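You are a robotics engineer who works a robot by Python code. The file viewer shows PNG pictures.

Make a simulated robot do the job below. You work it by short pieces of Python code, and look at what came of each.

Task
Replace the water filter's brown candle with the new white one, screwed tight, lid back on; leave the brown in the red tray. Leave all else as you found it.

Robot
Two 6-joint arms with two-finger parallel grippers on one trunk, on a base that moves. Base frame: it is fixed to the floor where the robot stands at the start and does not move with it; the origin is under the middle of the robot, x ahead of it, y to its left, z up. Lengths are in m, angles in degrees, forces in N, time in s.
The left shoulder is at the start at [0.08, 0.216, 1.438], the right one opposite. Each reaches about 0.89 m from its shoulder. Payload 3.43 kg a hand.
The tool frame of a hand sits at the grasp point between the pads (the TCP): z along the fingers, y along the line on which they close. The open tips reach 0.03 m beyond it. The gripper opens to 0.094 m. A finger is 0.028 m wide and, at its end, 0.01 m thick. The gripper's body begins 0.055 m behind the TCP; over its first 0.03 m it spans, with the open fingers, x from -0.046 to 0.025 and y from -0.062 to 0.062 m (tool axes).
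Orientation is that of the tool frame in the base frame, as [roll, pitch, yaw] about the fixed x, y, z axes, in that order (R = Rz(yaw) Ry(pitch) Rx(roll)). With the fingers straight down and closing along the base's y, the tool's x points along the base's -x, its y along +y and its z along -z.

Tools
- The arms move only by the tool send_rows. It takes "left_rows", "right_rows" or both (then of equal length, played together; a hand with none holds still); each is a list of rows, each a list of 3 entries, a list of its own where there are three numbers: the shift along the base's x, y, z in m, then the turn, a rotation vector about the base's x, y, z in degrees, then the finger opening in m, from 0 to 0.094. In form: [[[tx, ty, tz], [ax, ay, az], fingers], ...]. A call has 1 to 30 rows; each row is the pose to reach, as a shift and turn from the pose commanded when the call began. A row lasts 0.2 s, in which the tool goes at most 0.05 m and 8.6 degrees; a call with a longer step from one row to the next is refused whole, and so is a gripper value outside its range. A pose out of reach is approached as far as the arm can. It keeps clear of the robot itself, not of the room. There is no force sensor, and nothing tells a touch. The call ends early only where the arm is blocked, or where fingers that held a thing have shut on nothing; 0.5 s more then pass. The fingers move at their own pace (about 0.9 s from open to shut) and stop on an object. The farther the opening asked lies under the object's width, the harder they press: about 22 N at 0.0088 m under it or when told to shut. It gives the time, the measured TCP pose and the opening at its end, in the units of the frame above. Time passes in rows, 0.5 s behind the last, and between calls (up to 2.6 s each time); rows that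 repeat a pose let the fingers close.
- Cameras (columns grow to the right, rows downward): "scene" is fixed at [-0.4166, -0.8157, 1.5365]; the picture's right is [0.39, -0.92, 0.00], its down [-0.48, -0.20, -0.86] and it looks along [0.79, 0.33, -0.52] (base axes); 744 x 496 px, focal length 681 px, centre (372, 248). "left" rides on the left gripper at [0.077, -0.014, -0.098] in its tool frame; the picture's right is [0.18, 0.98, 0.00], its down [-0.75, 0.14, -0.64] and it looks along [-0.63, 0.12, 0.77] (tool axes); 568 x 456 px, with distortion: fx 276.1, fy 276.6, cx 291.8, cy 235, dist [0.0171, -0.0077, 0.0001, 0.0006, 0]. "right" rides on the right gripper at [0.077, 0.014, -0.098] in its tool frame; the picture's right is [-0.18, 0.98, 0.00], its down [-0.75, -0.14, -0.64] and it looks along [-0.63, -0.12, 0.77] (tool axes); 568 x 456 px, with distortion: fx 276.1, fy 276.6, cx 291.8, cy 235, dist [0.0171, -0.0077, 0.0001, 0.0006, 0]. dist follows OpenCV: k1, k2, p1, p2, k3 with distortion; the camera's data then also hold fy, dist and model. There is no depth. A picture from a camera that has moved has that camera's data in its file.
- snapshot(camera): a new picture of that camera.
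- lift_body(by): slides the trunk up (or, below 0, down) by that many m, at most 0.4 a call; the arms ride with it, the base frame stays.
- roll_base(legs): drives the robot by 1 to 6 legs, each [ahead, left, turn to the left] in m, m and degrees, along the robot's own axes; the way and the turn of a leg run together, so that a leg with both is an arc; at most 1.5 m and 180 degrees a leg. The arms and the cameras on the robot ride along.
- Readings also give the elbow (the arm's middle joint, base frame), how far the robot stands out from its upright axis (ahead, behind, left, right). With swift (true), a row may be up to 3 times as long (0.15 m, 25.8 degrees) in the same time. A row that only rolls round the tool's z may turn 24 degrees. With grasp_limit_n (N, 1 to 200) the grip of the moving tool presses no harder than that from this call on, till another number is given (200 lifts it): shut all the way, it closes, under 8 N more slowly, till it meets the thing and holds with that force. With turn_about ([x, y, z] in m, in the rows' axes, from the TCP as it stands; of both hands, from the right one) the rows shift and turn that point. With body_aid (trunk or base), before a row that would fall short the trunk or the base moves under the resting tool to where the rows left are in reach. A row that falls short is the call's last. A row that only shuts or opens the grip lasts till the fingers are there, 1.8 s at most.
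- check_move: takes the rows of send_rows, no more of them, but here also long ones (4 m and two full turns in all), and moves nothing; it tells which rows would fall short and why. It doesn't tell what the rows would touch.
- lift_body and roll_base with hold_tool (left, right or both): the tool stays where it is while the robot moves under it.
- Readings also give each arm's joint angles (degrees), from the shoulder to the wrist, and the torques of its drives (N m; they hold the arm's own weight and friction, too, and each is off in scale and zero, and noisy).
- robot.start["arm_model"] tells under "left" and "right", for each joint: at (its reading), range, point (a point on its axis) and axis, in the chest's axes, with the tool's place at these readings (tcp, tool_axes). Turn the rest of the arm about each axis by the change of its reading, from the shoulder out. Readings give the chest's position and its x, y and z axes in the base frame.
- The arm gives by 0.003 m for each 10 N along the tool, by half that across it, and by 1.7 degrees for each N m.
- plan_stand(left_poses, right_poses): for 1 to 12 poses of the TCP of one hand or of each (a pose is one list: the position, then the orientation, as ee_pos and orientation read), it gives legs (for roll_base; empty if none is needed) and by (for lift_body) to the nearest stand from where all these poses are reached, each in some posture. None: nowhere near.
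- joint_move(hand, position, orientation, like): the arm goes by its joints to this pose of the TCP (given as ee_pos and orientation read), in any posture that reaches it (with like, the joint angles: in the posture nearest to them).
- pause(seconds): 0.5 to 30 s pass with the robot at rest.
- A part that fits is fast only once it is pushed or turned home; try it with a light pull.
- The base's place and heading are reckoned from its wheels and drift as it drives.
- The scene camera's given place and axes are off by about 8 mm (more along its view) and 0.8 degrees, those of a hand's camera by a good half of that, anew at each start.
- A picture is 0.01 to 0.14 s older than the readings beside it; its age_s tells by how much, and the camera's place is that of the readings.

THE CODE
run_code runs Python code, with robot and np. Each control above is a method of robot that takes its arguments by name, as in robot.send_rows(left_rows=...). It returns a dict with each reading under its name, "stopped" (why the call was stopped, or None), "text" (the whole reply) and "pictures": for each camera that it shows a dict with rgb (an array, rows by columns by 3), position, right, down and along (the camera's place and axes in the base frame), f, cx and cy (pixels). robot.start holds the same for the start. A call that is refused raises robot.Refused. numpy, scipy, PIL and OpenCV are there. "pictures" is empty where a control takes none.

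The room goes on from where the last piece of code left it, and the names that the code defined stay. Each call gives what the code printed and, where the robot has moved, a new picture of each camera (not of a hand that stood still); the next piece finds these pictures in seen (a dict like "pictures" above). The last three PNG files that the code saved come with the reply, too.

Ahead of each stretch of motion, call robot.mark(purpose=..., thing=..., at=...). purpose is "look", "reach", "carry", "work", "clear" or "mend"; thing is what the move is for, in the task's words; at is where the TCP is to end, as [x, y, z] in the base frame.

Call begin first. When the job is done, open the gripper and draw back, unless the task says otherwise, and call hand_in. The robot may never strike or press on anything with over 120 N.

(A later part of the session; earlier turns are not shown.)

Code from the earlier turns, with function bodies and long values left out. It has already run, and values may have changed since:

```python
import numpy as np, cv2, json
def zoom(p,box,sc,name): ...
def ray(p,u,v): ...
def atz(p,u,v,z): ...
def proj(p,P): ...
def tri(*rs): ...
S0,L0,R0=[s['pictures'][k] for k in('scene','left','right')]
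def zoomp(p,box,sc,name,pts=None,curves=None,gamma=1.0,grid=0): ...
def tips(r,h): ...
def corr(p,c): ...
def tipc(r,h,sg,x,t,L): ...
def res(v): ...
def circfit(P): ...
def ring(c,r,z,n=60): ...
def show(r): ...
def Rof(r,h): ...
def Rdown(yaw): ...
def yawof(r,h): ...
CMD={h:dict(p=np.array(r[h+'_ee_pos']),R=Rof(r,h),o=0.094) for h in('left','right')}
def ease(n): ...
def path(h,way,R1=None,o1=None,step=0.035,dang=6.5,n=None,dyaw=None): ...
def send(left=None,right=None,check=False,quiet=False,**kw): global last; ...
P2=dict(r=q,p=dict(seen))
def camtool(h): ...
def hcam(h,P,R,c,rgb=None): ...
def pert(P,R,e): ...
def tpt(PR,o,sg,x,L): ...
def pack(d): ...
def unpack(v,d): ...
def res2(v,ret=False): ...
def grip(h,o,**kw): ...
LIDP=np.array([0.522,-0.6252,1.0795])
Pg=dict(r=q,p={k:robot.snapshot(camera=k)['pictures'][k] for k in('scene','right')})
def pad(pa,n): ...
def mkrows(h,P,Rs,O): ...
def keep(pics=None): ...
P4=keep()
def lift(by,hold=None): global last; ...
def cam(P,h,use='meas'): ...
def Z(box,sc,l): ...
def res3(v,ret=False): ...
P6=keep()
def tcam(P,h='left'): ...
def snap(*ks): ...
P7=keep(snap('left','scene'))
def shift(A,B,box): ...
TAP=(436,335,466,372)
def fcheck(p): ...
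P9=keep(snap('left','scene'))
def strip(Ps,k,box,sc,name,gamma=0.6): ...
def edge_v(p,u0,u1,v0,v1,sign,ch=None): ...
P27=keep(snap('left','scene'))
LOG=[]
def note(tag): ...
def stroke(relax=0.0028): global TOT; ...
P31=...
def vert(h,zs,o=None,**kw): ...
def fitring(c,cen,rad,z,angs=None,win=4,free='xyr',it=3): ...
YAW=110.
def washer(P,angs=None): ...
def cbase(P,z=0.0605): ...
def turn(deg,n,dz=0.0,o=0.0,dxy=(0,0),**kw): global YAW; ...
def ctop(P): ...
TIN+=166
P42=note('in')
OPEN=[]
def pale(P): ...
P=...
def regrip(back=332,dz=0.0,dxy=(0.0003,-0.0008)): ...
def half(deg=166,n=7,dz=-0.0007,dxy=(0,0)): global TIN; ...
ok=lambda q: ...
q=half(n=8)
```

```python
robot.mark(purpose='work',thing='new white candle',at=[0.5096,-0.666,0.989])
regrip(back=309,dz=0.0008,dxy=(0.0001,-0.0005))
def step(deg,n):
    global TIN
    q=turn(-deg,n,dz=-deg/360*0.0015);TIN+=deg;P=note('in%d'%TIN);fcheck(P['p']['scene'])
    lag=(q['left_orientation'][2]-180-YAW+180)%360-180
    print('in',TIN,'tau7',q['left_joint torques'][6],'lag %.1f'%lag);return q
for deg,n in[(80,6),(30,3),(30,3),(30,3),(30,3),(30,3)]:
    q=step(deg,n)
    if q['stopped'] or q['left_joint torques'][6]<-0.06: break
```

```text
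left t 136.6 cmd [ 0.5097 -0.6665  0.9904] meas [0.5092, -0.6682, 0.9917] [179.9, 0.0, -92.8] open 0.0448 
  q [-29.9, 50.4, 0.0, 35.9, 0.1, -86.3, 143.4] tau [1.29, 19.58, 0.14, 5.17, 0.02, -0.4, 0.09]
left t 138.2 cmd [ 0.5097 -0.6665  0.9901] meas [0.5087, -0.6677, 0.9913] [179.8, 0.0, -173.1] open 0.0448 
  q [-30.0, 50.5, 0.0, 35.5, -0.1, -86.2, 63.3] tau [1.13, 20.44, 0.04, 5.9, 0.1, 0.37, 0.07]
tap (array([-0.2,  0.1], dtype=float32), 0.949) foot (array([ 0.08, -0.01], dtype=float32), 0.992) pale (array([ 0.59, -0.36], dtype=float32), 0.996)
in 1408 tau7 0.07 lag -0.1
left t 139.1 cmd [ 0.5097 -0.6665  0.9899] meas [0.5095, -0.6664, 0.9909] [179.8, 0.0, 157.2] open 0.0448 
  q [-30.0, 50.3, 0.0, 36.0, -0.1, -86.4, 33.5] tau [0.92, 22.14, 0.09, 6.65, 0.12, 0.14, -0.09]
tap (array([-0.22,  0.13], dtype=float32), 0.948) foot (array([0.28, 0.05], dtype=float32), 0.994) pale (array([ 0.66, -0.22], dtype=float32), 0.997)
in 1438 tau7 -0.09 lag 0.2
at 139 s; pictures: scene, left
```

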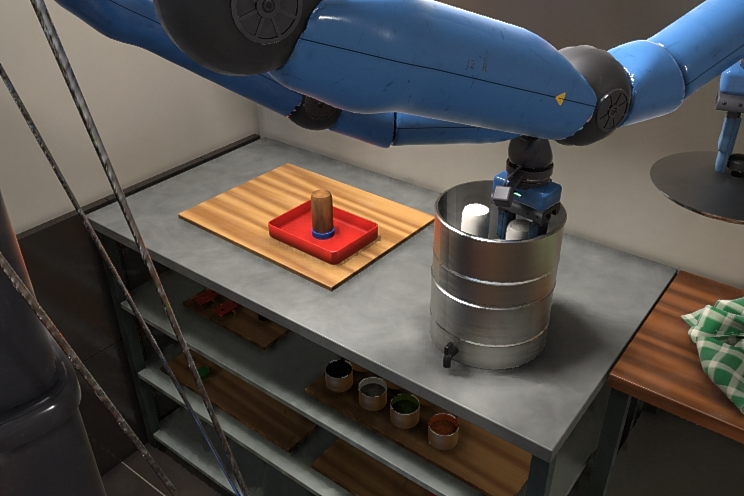

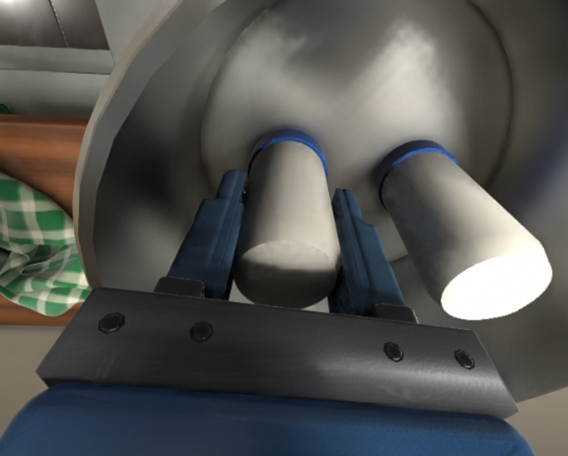

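```python
robot.mark(purpose='work',thing='new white candle',at=[0.5097,-0.6665,0.9898])
ref=LOG[-1]['p']['scene']
for i in range(4):
    q=step(6,2);p=LOG[-1]['p']['scene']
    m=max(np.abs(shift(ref,p,TAP)[0]).max(),np.abs(shift(ref,p,(456,200,484,232))[0]).max());print('moved px',m)
    if q['stopped'] or m>1.0 or q['left_joint torques'][6]<-0.7: break
```

```text
left t 139.8 cmd [ 0.5097 -0.6665  0.9899] meas [0.5084, -0.6654, 0.9901] [180.0, -0.1, 152.1] open 0.0453 
  q [-29.9, 50.2, 0.0, 36.2, 0.1, -86.5, 28.4] tau [0.81, 22.52, 0.03, 7.71, -0.01, 0.09, -0.3]
tap (array([-0.79, -0.84], dtype=float32), 0.958) foot (array([ 0.92, -0.59], dtype=float32), 0.995) pale (array([ 1.93, -1.23], dtype=float32), 0.996)
in 1444 tau7 -0.3 lag 1.1
moved px 1.26
at 140 s; pictures: scene, left
```

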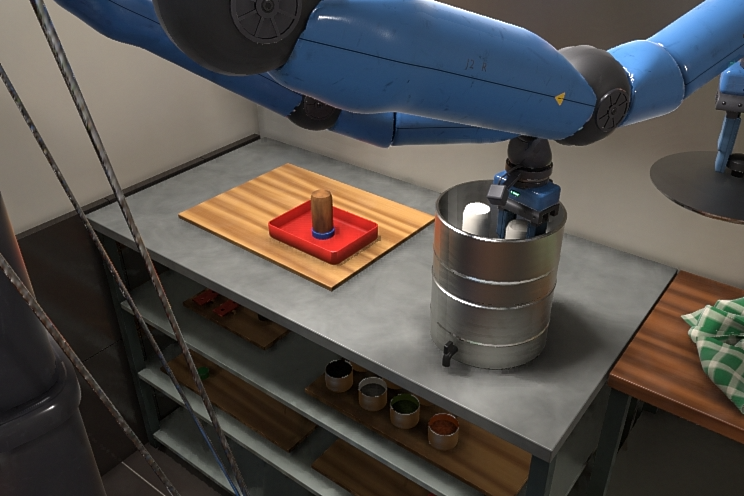

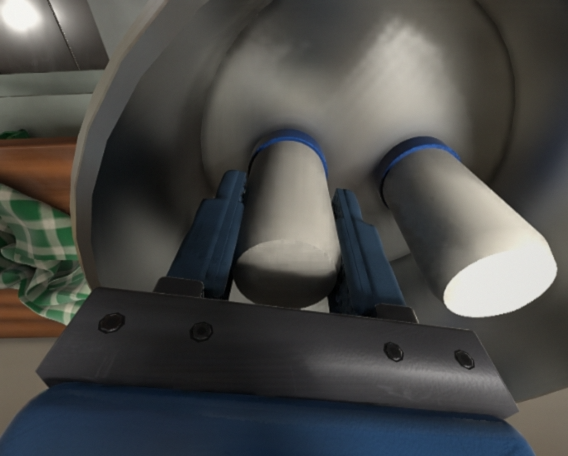

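```python
def relang(P):
    a,b=ctop(P)[0],pale(P);v=b[0][:2]-a[:2];return round(np.degrees(np.arctan2(v[1],v[0])),2),round(b[0][3]-a[3],4),b[1:]
for P in LOG[-3:]: print(P['tag'],relang(P))
robot.mark(purpose='work',thing='new white candle',at=[0.5097,-0.6665,0.9898])
q=turn(0,3,dz=-0.008);P=note('press');print(relang(P),ctop(P));fcheck(P['p']['scene'])
q=step(3,2);print(relang(LOG[-1]))
```

```text
in1408 (np.float64(110.46), np.float64(-0.0044), (30, 0.00014))
in1438 (np.float64(83.46), np.float64(-0.0001), (54, 0.0001))
in1444 (np.float64(75.1), np.float64(-0.0025), (17, 0.00013))
left t 140.6 cmd [ 0.5097 -0.6665  0.9819] meas [0.5087, -0.6656, 0.99] [-179.9, 0.0, 151.8] open 0.0452 
  q [-29.9, 51.3, 0.0, 33.8, 0.1, -85.3, 28.0] tau [-0.93, 14.73, 0.1, 3.17, 0.6, 0.85, -0.37]
(np.float64(77.66), np.float64(-0.0048), (14, 0.00029)) (array([-0.0018,  0.0003,  0.02  , -0.0225]), 54, 5e-05)
tap (array([-0.94, -1.18], dtype=float32), 0.957) foot (array([ 0.92, -0.7 ], dtype=float32), 0.994) pale (array([ 2.26, -1.47], dtype=float32), 0.986)
left t 141.2 cmd [ 0.5097 -0.6665  0.9819] meas [0.5086, -0.6668, 0.9896] [180.0, 0.2, 149.3] open 0.0453 
  q [-29.9, 50.8, 0.0, 34.6, -0.1, -85.4, 25.7] tau [-1.09, 15.65, 0.06, 3.4, 0.57, 0.99, -0.65]
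tap (array([-0.96, -1.27], dtype=float32), 0.952) foot (array([ 0.95, -0.72], dtype=float32), 0.991) pale (array([ 2.42, -1.56], dtype=float32), 0.972)
in 1447 tau7 -0.65 lag 1.3
(np.float64(79.57), np.float64(-0.0005), (52, 1e-05))
at 141 s; pictures: scene
```

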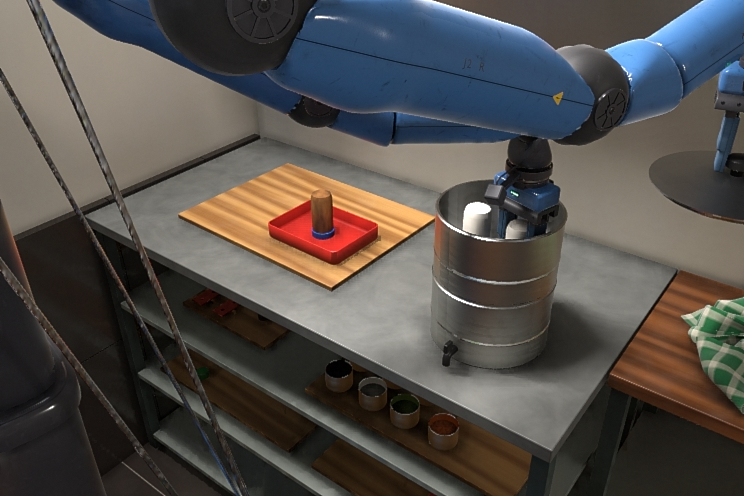

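```python
robot.mark(purpose='work',thing='new white candle',at=[0.5097,-0.6665,0.9898])
A=LOG[-1]
q=step(3,2);B_=LOG[-1];print(relang(B_),ctop(B_));print('pale in hand pic',shift(A['p']['left'],B_['p']['left'],(430,220,566,325)))
```

```text
left t 141.8 cmd [ 0.5097 -0.6665  0.9819] meas [0.5092, -0.6675, 0.9897] [-180.0, 0.3, 146.1] open 0.0455 
  q [-29.9, 51.1, 0.0, 34.0, -0.1, -84.9, 22.4] tau [-1.07, 15.11, 0.03, 3.99, 0.54, 1.04, -0.5]
tap (array([-0.96, -1.52], dtype=float32), 0.951) foot (array([ 1.11, -0.86], dtype=float32), 0.991) pale (array([ 2.81, -1.6 ], dtype=float32), 0.993)
in 1450 tau7 -0.5 lag 1.1
(np.float64(76.63), np.float64(-0.0004), (45, 2e-05)) (array([-0.0019,  0.0004,  0.02  , -0.0234]), 51, 9e-05)
pale in hand pic (array([ 5.94, -5.37], dtype=float32), 0.981)
at 142 s; pictures: scene, left
```

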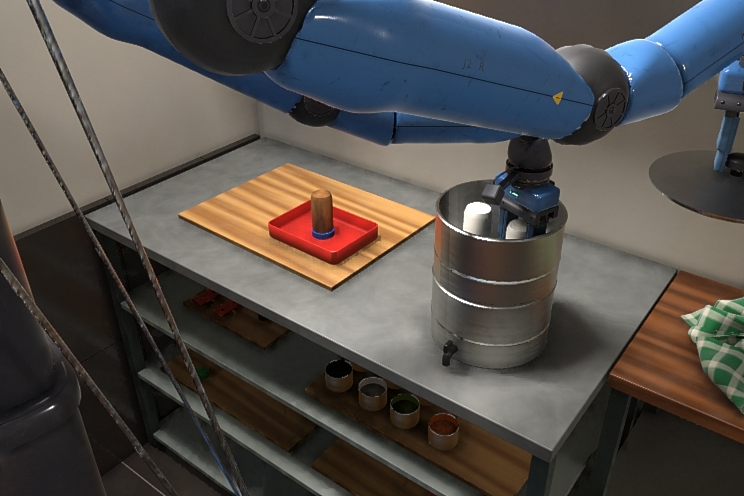

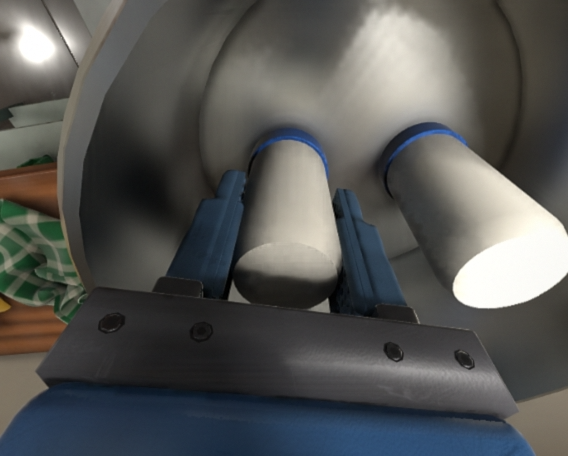

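```python
robot.mark(purpose='clear',thing='new white candle',at=[0.5097,-0.6665,1.12])
c=CMD['left'];xy=c['p'][:2];YAW+=1
q=send(left=([np.r_[xy,z] for z in(0.987,0.9895,0.9895,0.9895)],[Rdown(YAW)]*4,[0.0,0.062,0.062,0.062]))
assert q['left_opening']>0.057
q=lift(0.05)
q=vert('left',[1.06,1.09,1.12]);P50=note('after');fcheck(P50['p']['scene'])
```

```text
left t 142.8 cmd [ 0.5097 -0.6665  0.9895] meas [0.5083, -0.6686, 0.9906] [179.7, -0.1, 145.9] open 0.0618 
  q [-30.1, 50.7, 0.0, 35.2, -0.3, -86.1, 22.5] tau [0.81, 21.03, 0.16, 5.79, 0.12, -0.18, 0.06]
left cmd [ 0.5097 -0.6665  1.0395] meas [0.5093, -0.6676, 1.0392] [179.7, -0.1, 145.9] 0.0618
right cmd [ 0.485 -0.937  1.245] meas [0.4869, -0.9381, 1.2452] [180.0, -0.3, 179.7] 0.0327
None 144.0 [-0.0, -0.3125, 1.5055]
left t 145.1 cmd [ 0.5097 -0.6665  1.12  ] meas [0.5085, -0.6668, 1.1201] [179.7, -0.1, 145.9] open 0.0618 
  q [-30.0, 49.4, 0.0, 52.1, -0.3, -101.7, 22.4] tau [0.61, 20.99, 0.07, 6.15, 0.16, -0.12, 0.1]
tap (array([-0.98, -1.48], dtype=float32), 0.933) foot (array([ 0.87, -0.89], dtype=float32), 0.993) pale (array([ 3.07, -1.5 ], dtype=float32), 0.981)
at 145 s; pictures: scene, right, left
```

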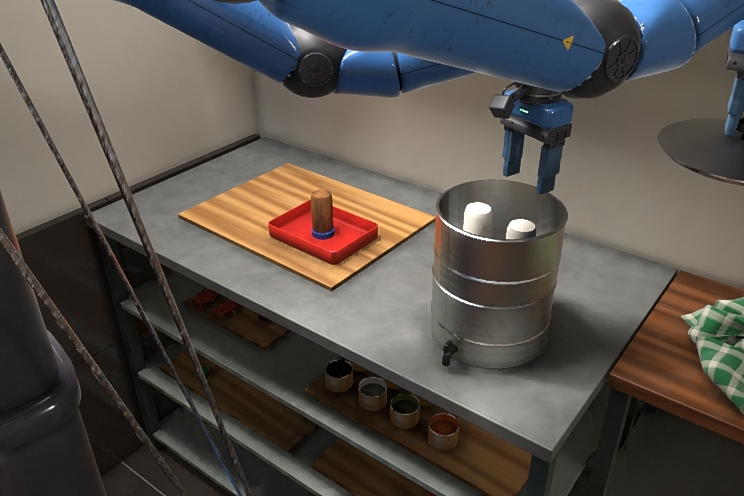

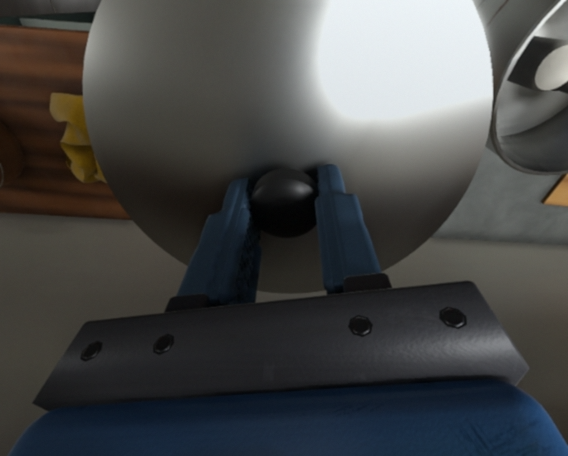

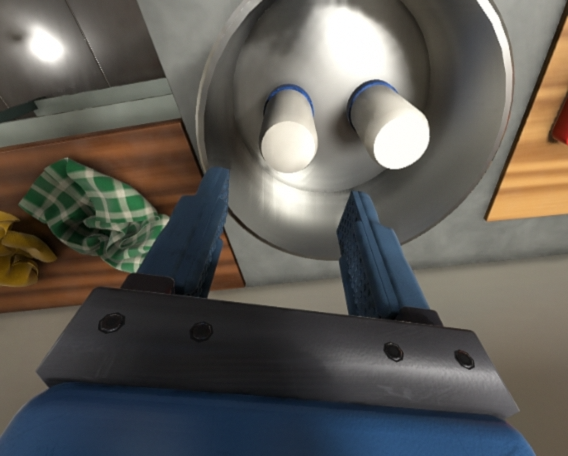

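```python
def rimfit(P):
    S=cam(P,'scene');A=np.r_[np.arange(40,140,3),np.arange(235,330,3)]
    return fitring(S,[.522,-.626],.1035,1.031,angs=A,win=2.5,free='xyr',it=4)
for P in(P4,P31,P50): print('rim scene',rimfit(P))
for P in(P4,P50):
    C=cam(P,'left');a=fitring(C,[.5096,-.666],.02,1.0135,free='xyz',win=6,it=4);b=fitring(C,[.534,-.587],.02,1.0135,free='xyz',win=8,it=5)
    print('tops',a,b,'rim',fitring(C,[.522,-.626],.098,1.031,angs=np.arange(0,360,3),win=4,free='xyr',it=4))
print('rim parts',[shift(P4['p']['scene'],P50['p']['scene'],b) for b in[(428,178,480,215),(545,190,575,240),(432,335,550,375)]])
print('lid in hand',shift(Pg['p']['right'],seen['right'],(225,160,345,240)))
w=rimfit(P50)[0]
zoomp(cam(P50,'scene'),(425,150,575,260),9,'a.png',curves=[ring(w,w[2],w[3],90)],gamma=0.7)
zoomp(cam(P4,'scene'),(425,150,575,260),9,'b.png',curves=[ring(w,w[2],w[3],90)],gamma=0.7)
```

```text
rim scene (array([ 0.5169, -0.6257,  0.1034,  1.031 ]), 54, 3e-05)
rim scene (array([ 0.5163, -0.6278,  0.1009,  1.031 ]), 52, 0.00035)
rim scene (array([ 0.5202, -0.6276,  0.1034,  1.031 ]), 54, 3e-05)
tops (array([ 0.5093, -0.6656,  0.02  ,  1.0133]), 50, 2e-05) (array([ 0.5331, -0.586 ,  0.02  ,  1.0158]), 40, 1e-05) rim (array([ 0.5214, -0.6255,  0.0983,  1.031 ]), 84, 1e-05)
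tops (array([ 0.5099, -0.6674,  0.02  ,  1.0137]), 53, 0.00016) (array([ 0.5389, -0.5895,  0.02  ,  1.015 ]), 51, 2e-05) rim (array([ 0.5254, -0.6266,  0.1   ,  1.031 ]), 72, 0.00026)
rim parts [(array([ 2.25, -1.32], dtype=float32), 0.966), (array([ 1.35, -0.59], dtype=float32), 0.962), (array([-0.47, -0.97], dtype=float32), 0.968)]
lid in hand (array([ 0.54, -0.89], dtype=float32), 0.916)
at 145 s; pictures: a.png, b.png
```

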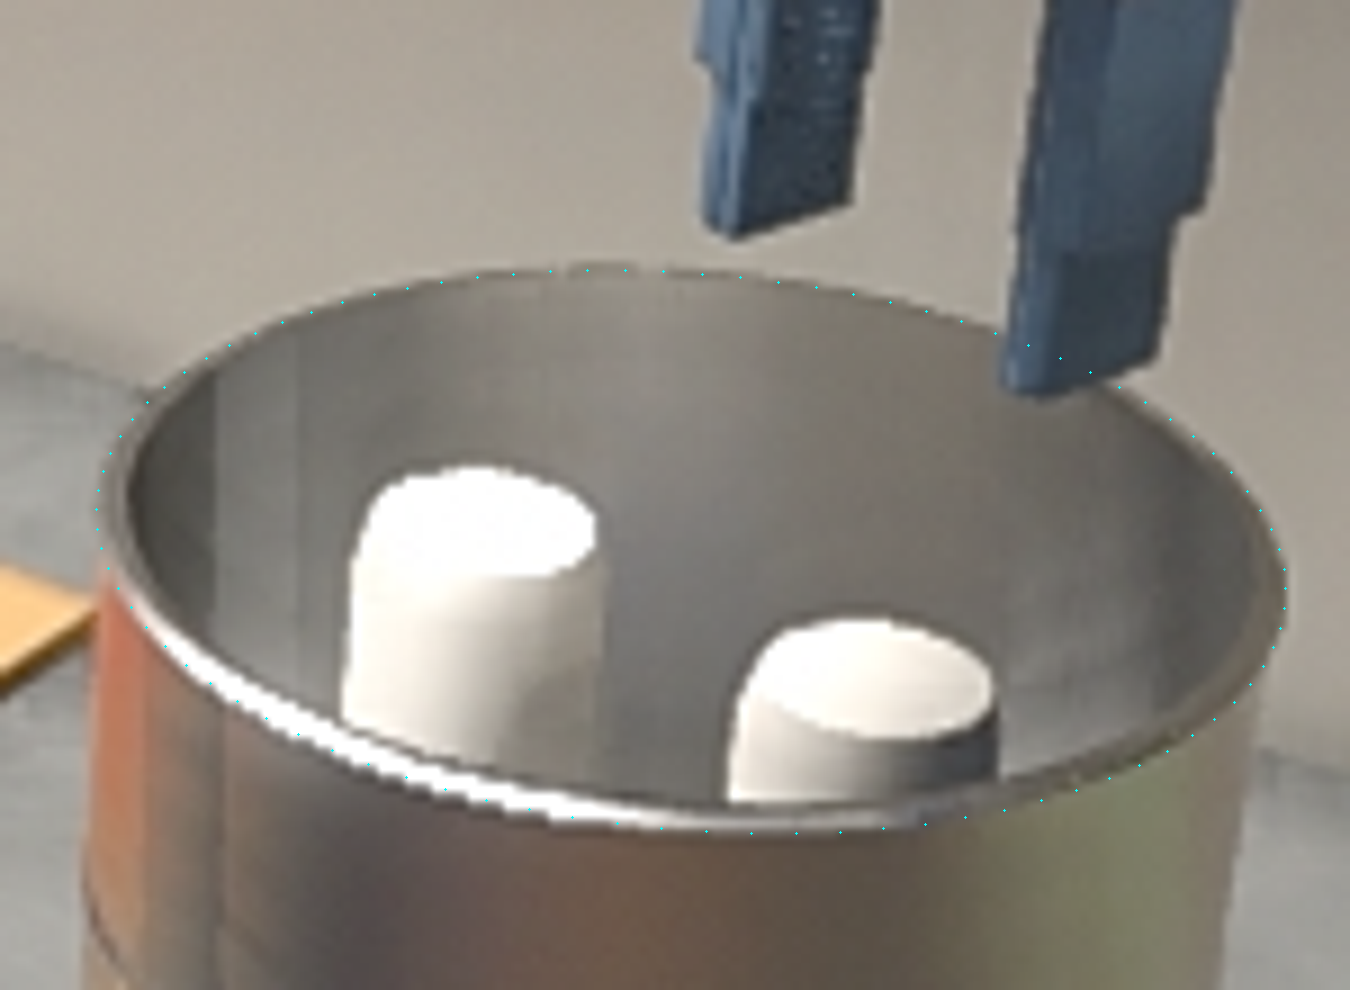

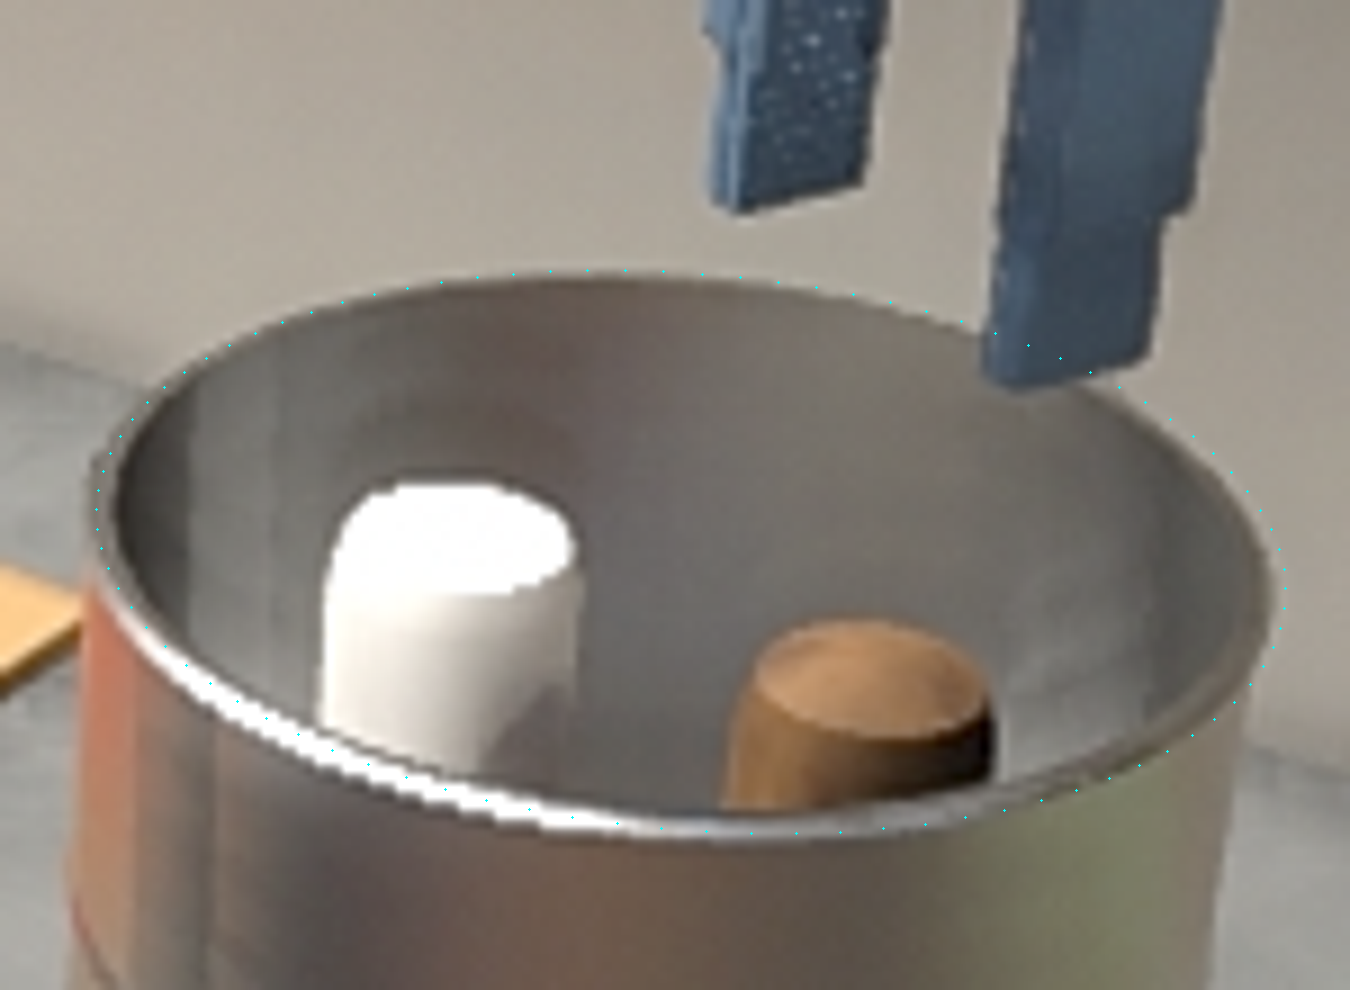

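```python
LT=LIDP+[0.0033,-0.0019,0]
N=16
pl=pad(path('left',[[0.60,-0.56,1.12],[0.655,-0.42,1.11],[0.67,-0.27,1.085]],n=12),N)
pr=path('right',[[0.545,-0.82,1.21],[0.552,-0.69,1.15],[LT[0]+.004,LT[1]-.006,1.12],[LT[0],LT[1],1.105]],n=N)
print(np.round(np.linalg.norm((np.array(pl[0])-np.array(pr[0]))[:,:2],axis=1),3))
c=send(left=pl,right=pr,check=True)
if c['text'].strip()=='every row is in reach':
    robot.mark(purpose='carry',thing="water filter's lid",at=LT.tolist())
    q=send(left=pl,right=pr);P51=keep(snap('scene','right'))
    def knob(P,z): return fitring(cam(P,'scene'),P['cmd']['right']['p'][:2] if 'cmd' in P else [.5213,-.6251],.1048,z,angs=np.r_[np.arange(60,130,3),np.arange(235,325,3)],win=3,free='xy',it=4)
    print('lid start',knob(P2|{},1.0313),'gripped',knob(Pg,1.0313),'now',knob(P51,1.0313+0.0255))
    for P in(Pg,P51): print('lid in tool',fitring(tcam(P,'right'),[0,0],.1048,.049,angs=np.r_[np.arange(65,140,3),np.arange(240,320,3),np.arange(180,200,3)],win=4,free='xyz',it=4))
    zoomp(cam(P51,'scene'),(425,140,585,260),8,'a.png',curves=[ring([.5246,-.627],.1048,1.0568,90)],gamma=0.7)
```

```text
[0.277 0.286 0.299 0.315 0.333 0.355 0.377 0.394 0.409 0.42  0.426 0.427
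 0.409 0.395 0.388 0.385]
every row is in reach
left t 148.6 cmd [ 0.67  -0.27   1.085] meas [0.6688, -0.2715, 1.0863] [179.8, -0.2, 145.9] open 0.0618 
  q [13.2, 28.8, 0.0, 83.1, -0.2, -112.0, -20.9] tau [0.9, 16.07, 0.12, 6.08, 0.13, -0.19, 0.09]
right t 148.6 cmd [ 0.5253 -0.6271  1.105 ] meas [0.5248, -0.6273, 1.1068] [-179.9, -0.3, 179.7] open 0.0327 
  q [-17.4, 36.8, 0.0, 73.1, 0.0, -110.2, -8.7] tau [-0.06, 20.85, 0.05, 6.75, 0.11, -0.13, -0.03]
lid start (array([ 0.5241, -0.6242,  0.1048,  1.0313]), 51, 1e-05) gripped (array([ 0.5255, -0.624 ,  0.1048,  1.0313]), 46, 2e-05) now (array([ 0.5272, -0.6251,  0.1048,  1.0568]), 45, 0.00035)
lid in tool (array([0.0007, 0.0003, 0.1048, 0.0478]), 53, 0.00013)
lid in tool (array([0.0009, 0.0002, 0.1048, 0.0478]), 57, 0.00011)
at 149 s; pictures: scene, right, left, a.png
```

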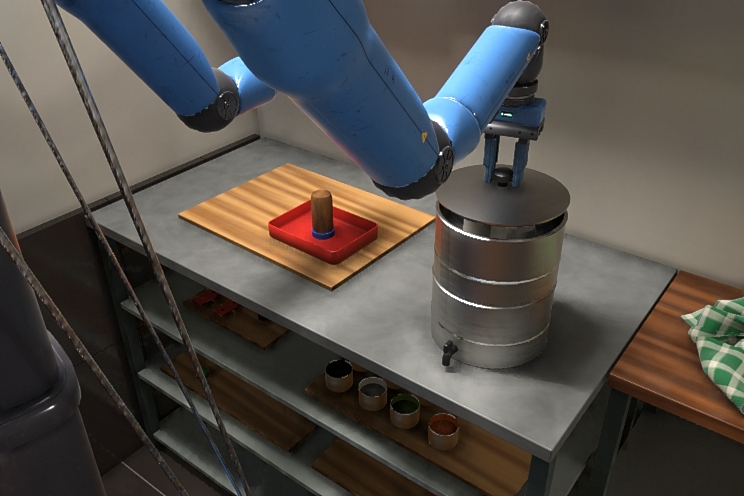

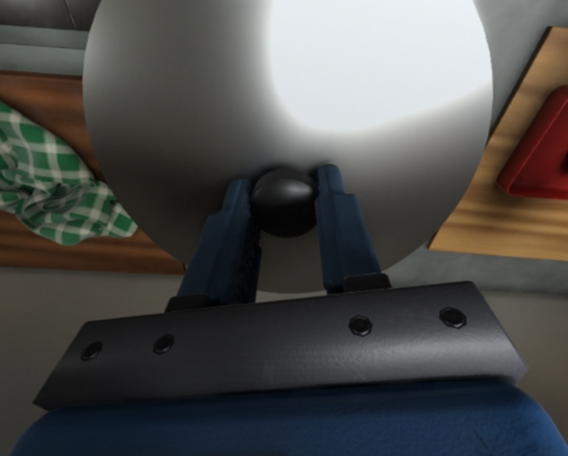

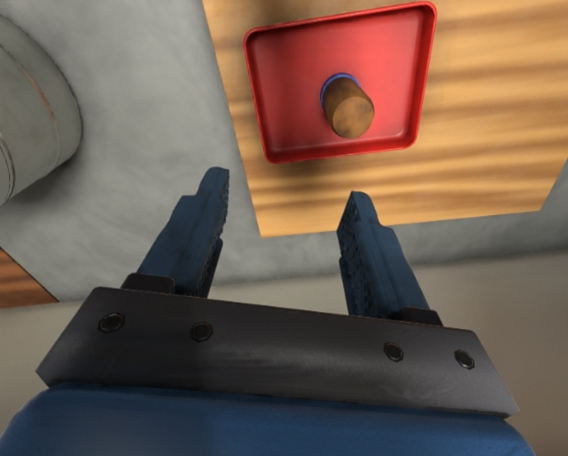

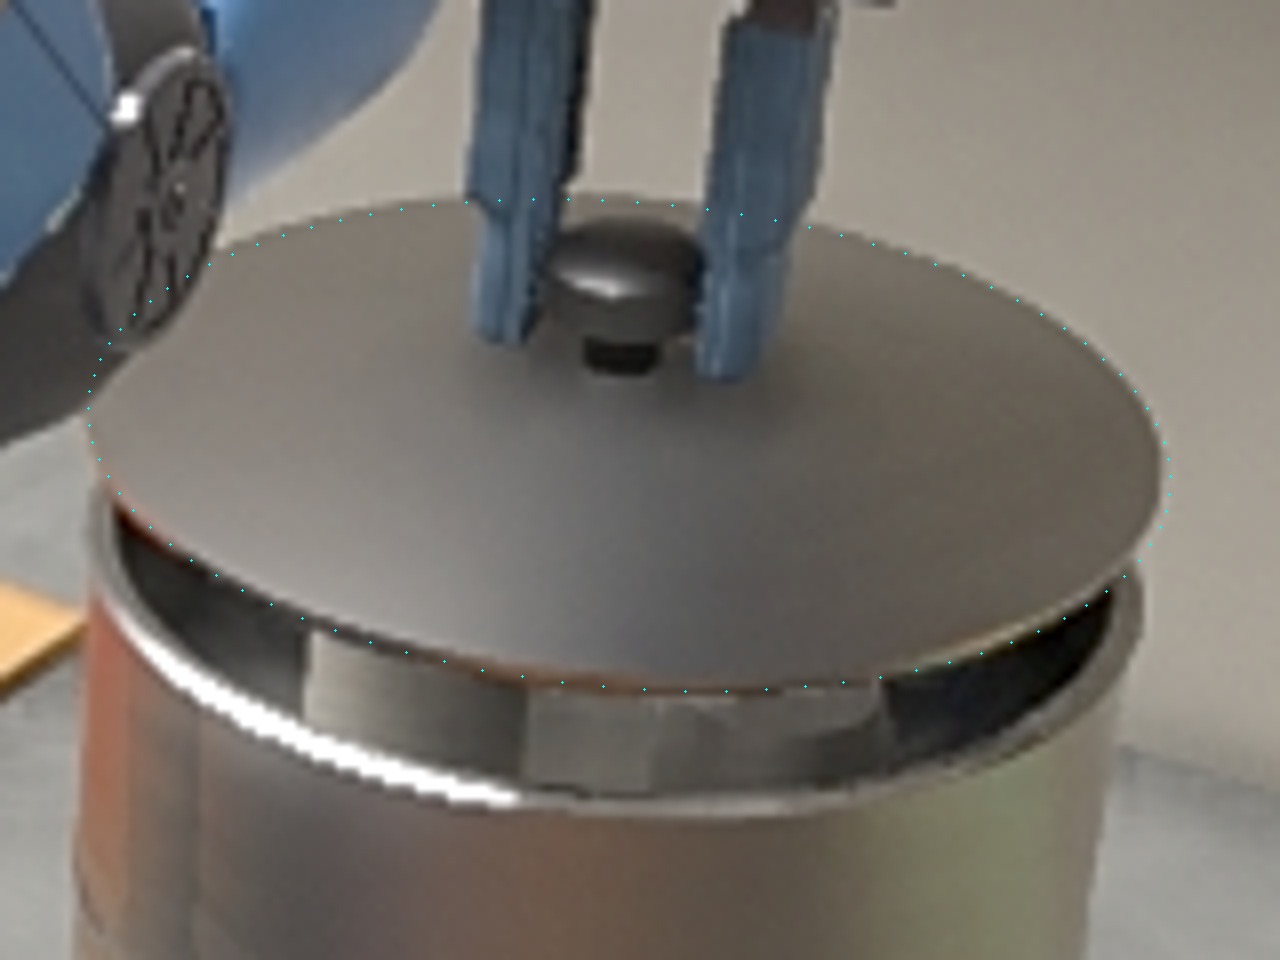

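```python
LT=LT+[0.0003,-0.0008,0]
robot.mark(purpose='carry',thing="water filter's lid",at=LT.tolist())
zs=[1.099,1.092,1.086,1.082,1.079,1.077]
q=send(right=([np.r_[LT[:2],z] for z in zs],[CMD['right']['R']]*6,[0.]*6))
P52=keep(snap('scene','right'));print(knob(P52,1.0313));fcheck(P52['p']['scene'])
print('lid in tool',fitring(tcam(P52,'right'),[0,0],.1048,.049,angs=np.r_[np.arange(65,140,3),np.arange(240,320,3),np.arange(180,200,3)],win=4,free='xyz',it=4))
print('knob',shift(Pg['p']['scene'],P52['p']['scene'],(478,160,525,206)),'front edge',shift(Pg['p']['scene'],P52['p']['scene'],(430,205,572,250)))
strip([Pg,P52],'scene',(425,165,580,260),5,'a.png',0.8)
```

```text
right t 150.2 cmd [ 0.5256 -0.6279  1.077 ] meas [0.5255, -0.6284, 1.0807] [-179.9, -0.2, 179.7] open 0.0327 
  q [-17.3, 36.0, 0.0, 69.7, 0.0, -105.9, -8.9] tau [0.06, 18.64, -0.05, 5.38, 0.24, -0.33, -0.07]
(array([ 0.5265, -0.6266,  0.1048,  1.0313]), 53, 2e-05)
tap (array([-0.87, -1.88], dtype=float32), 0.986) foot (array([-0.08, -0.4 ], dtype=float32), 0.96) pale no match
lid in tool (array([0.0008, 0.0002, 0.1048, 0.0478]), 51, 0.00012)
knob (array([ 1.76, -0.04], dtype=float32), 0.998) front edge (array([ 1.34, -0.92], dtype=float32), 0.978)
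at 150 s; pictures: scene, right, a.png
```

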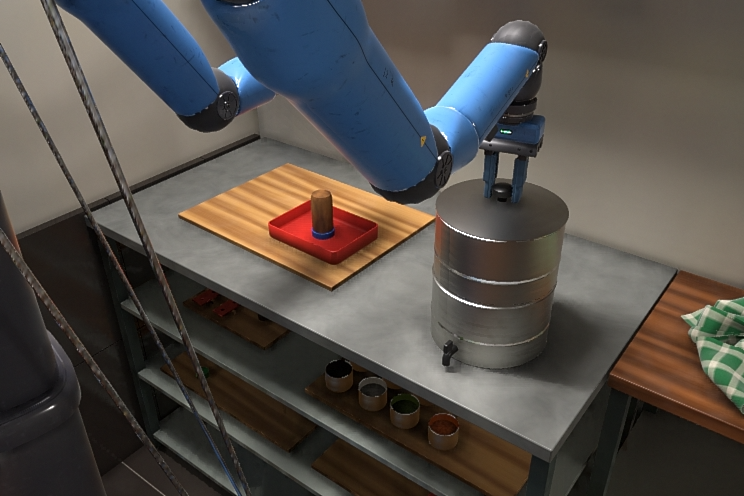

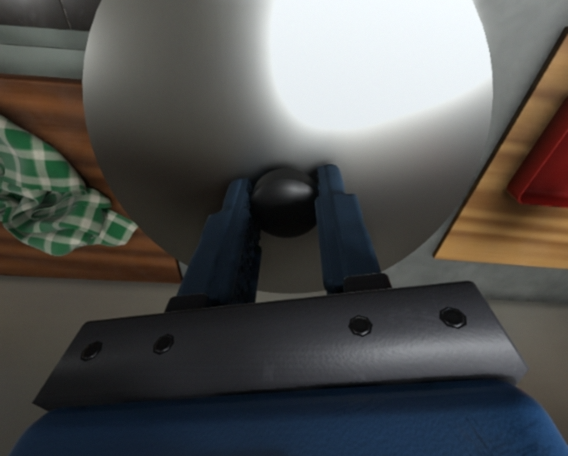

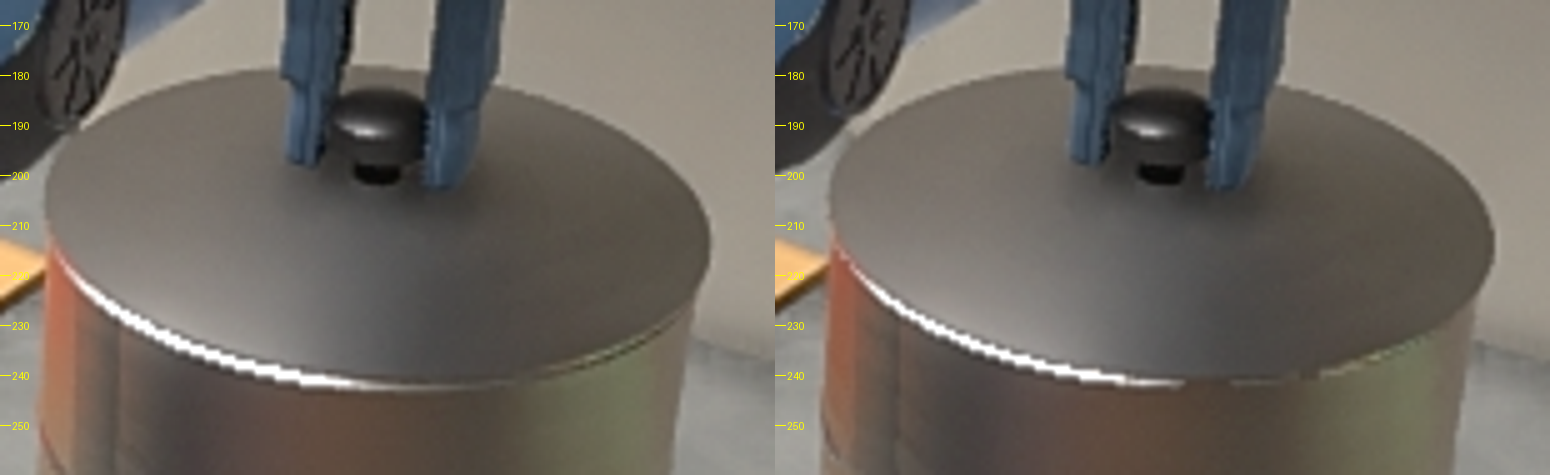

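```python
robot.mark(purpose='clear',thing="water filter's lid",at=[0.485,-0.80,1.145])
q=vert('right',[1.0785,1.0795,1.0795],o=0.07);assert q['right_opening']>0.06
pr=path('right',[[LT[0],LT[1],1.10],[LT[0]+.002,LT[1]-.002,1.12],[0.525,-0.69,1.137],[0.485,-0.80,1.145]],n=9)
c=send(right=pr,check=True)
if c['text'].strip()=='every row is in reach':
    q=send(right=pr)
P53=keep(snap('scene','right','left'))
print('knob',shift(S0,P53['p']['scene'],(484,176,520,208)),'tap',shift(S0,P53['p']['scene'],TAP),'tray',shift(P4['p']['scene'],P53['p']['scene'],(340,215,385,268)))
strip([P2,P53],'scene',(420,165,580,380),4,'a.png',0.8)
```

```text
right t 150.9 cmd [ 0.5256 -0.6279  1.0795] meas [0.5258, -0.6284, 1.0811] [-179.9, -0.3, 179.7] open 0.07 
  q [-17.3, 36.0, 0.0, 69.7, 0.0, -106.0, -8.9] tau [-0.03, 19.88, 0.31, 6.12, 0.05, -0.11, -0.06]
every row is in reach
right t 153.8 cmd [ 0.485 -0.8    1.145] meas [0.4852, -0.8002, 1.1457] [-179.9, -0.2, 179.7] open 0.07 
  q [0.6, 41.3, 0.0, 72.1, -0.1, -113.6, -26.8] tau [-0.03, 20.55, 0.3, 5.6, 0.06, -0.06, -0.05]
knob no match tap (array([-0.87, -1.89], dtype=float32), 0.986) tray (array([ 0.29, -0.37], dtype=float32), 0.843)
at 154 s; pictures: scene, right, a.png
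```

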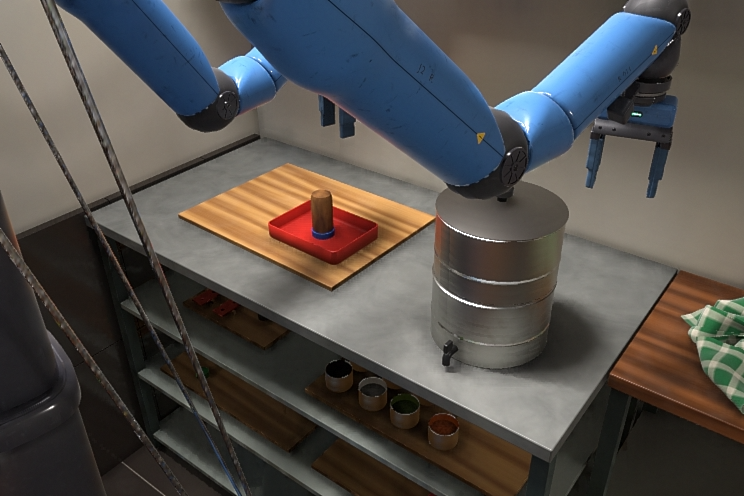

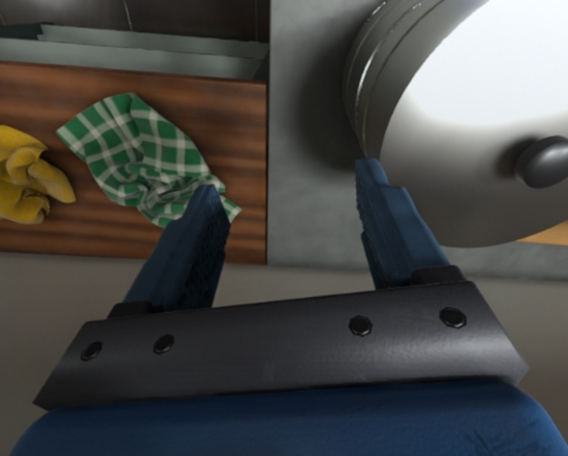

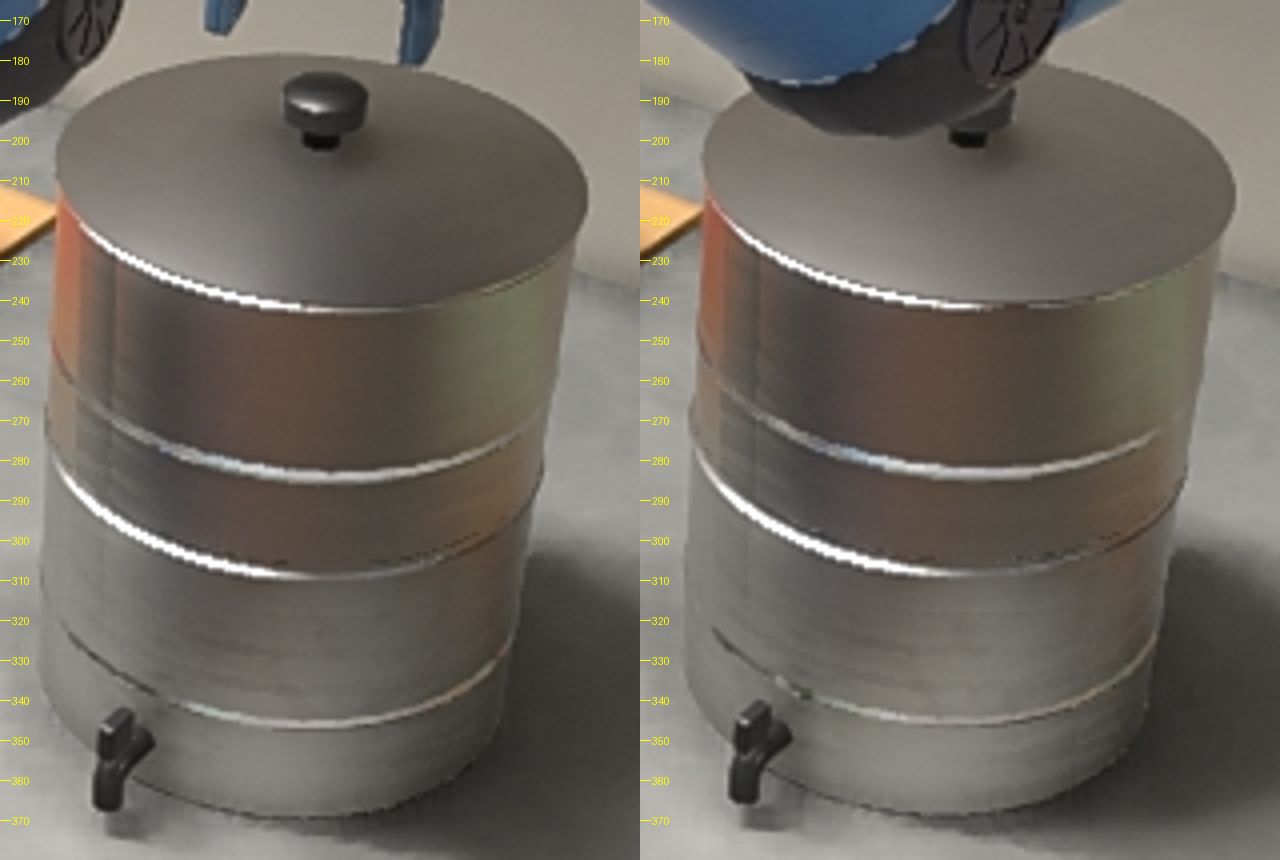

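Request:
hand_in()

```text
Handed in.
```

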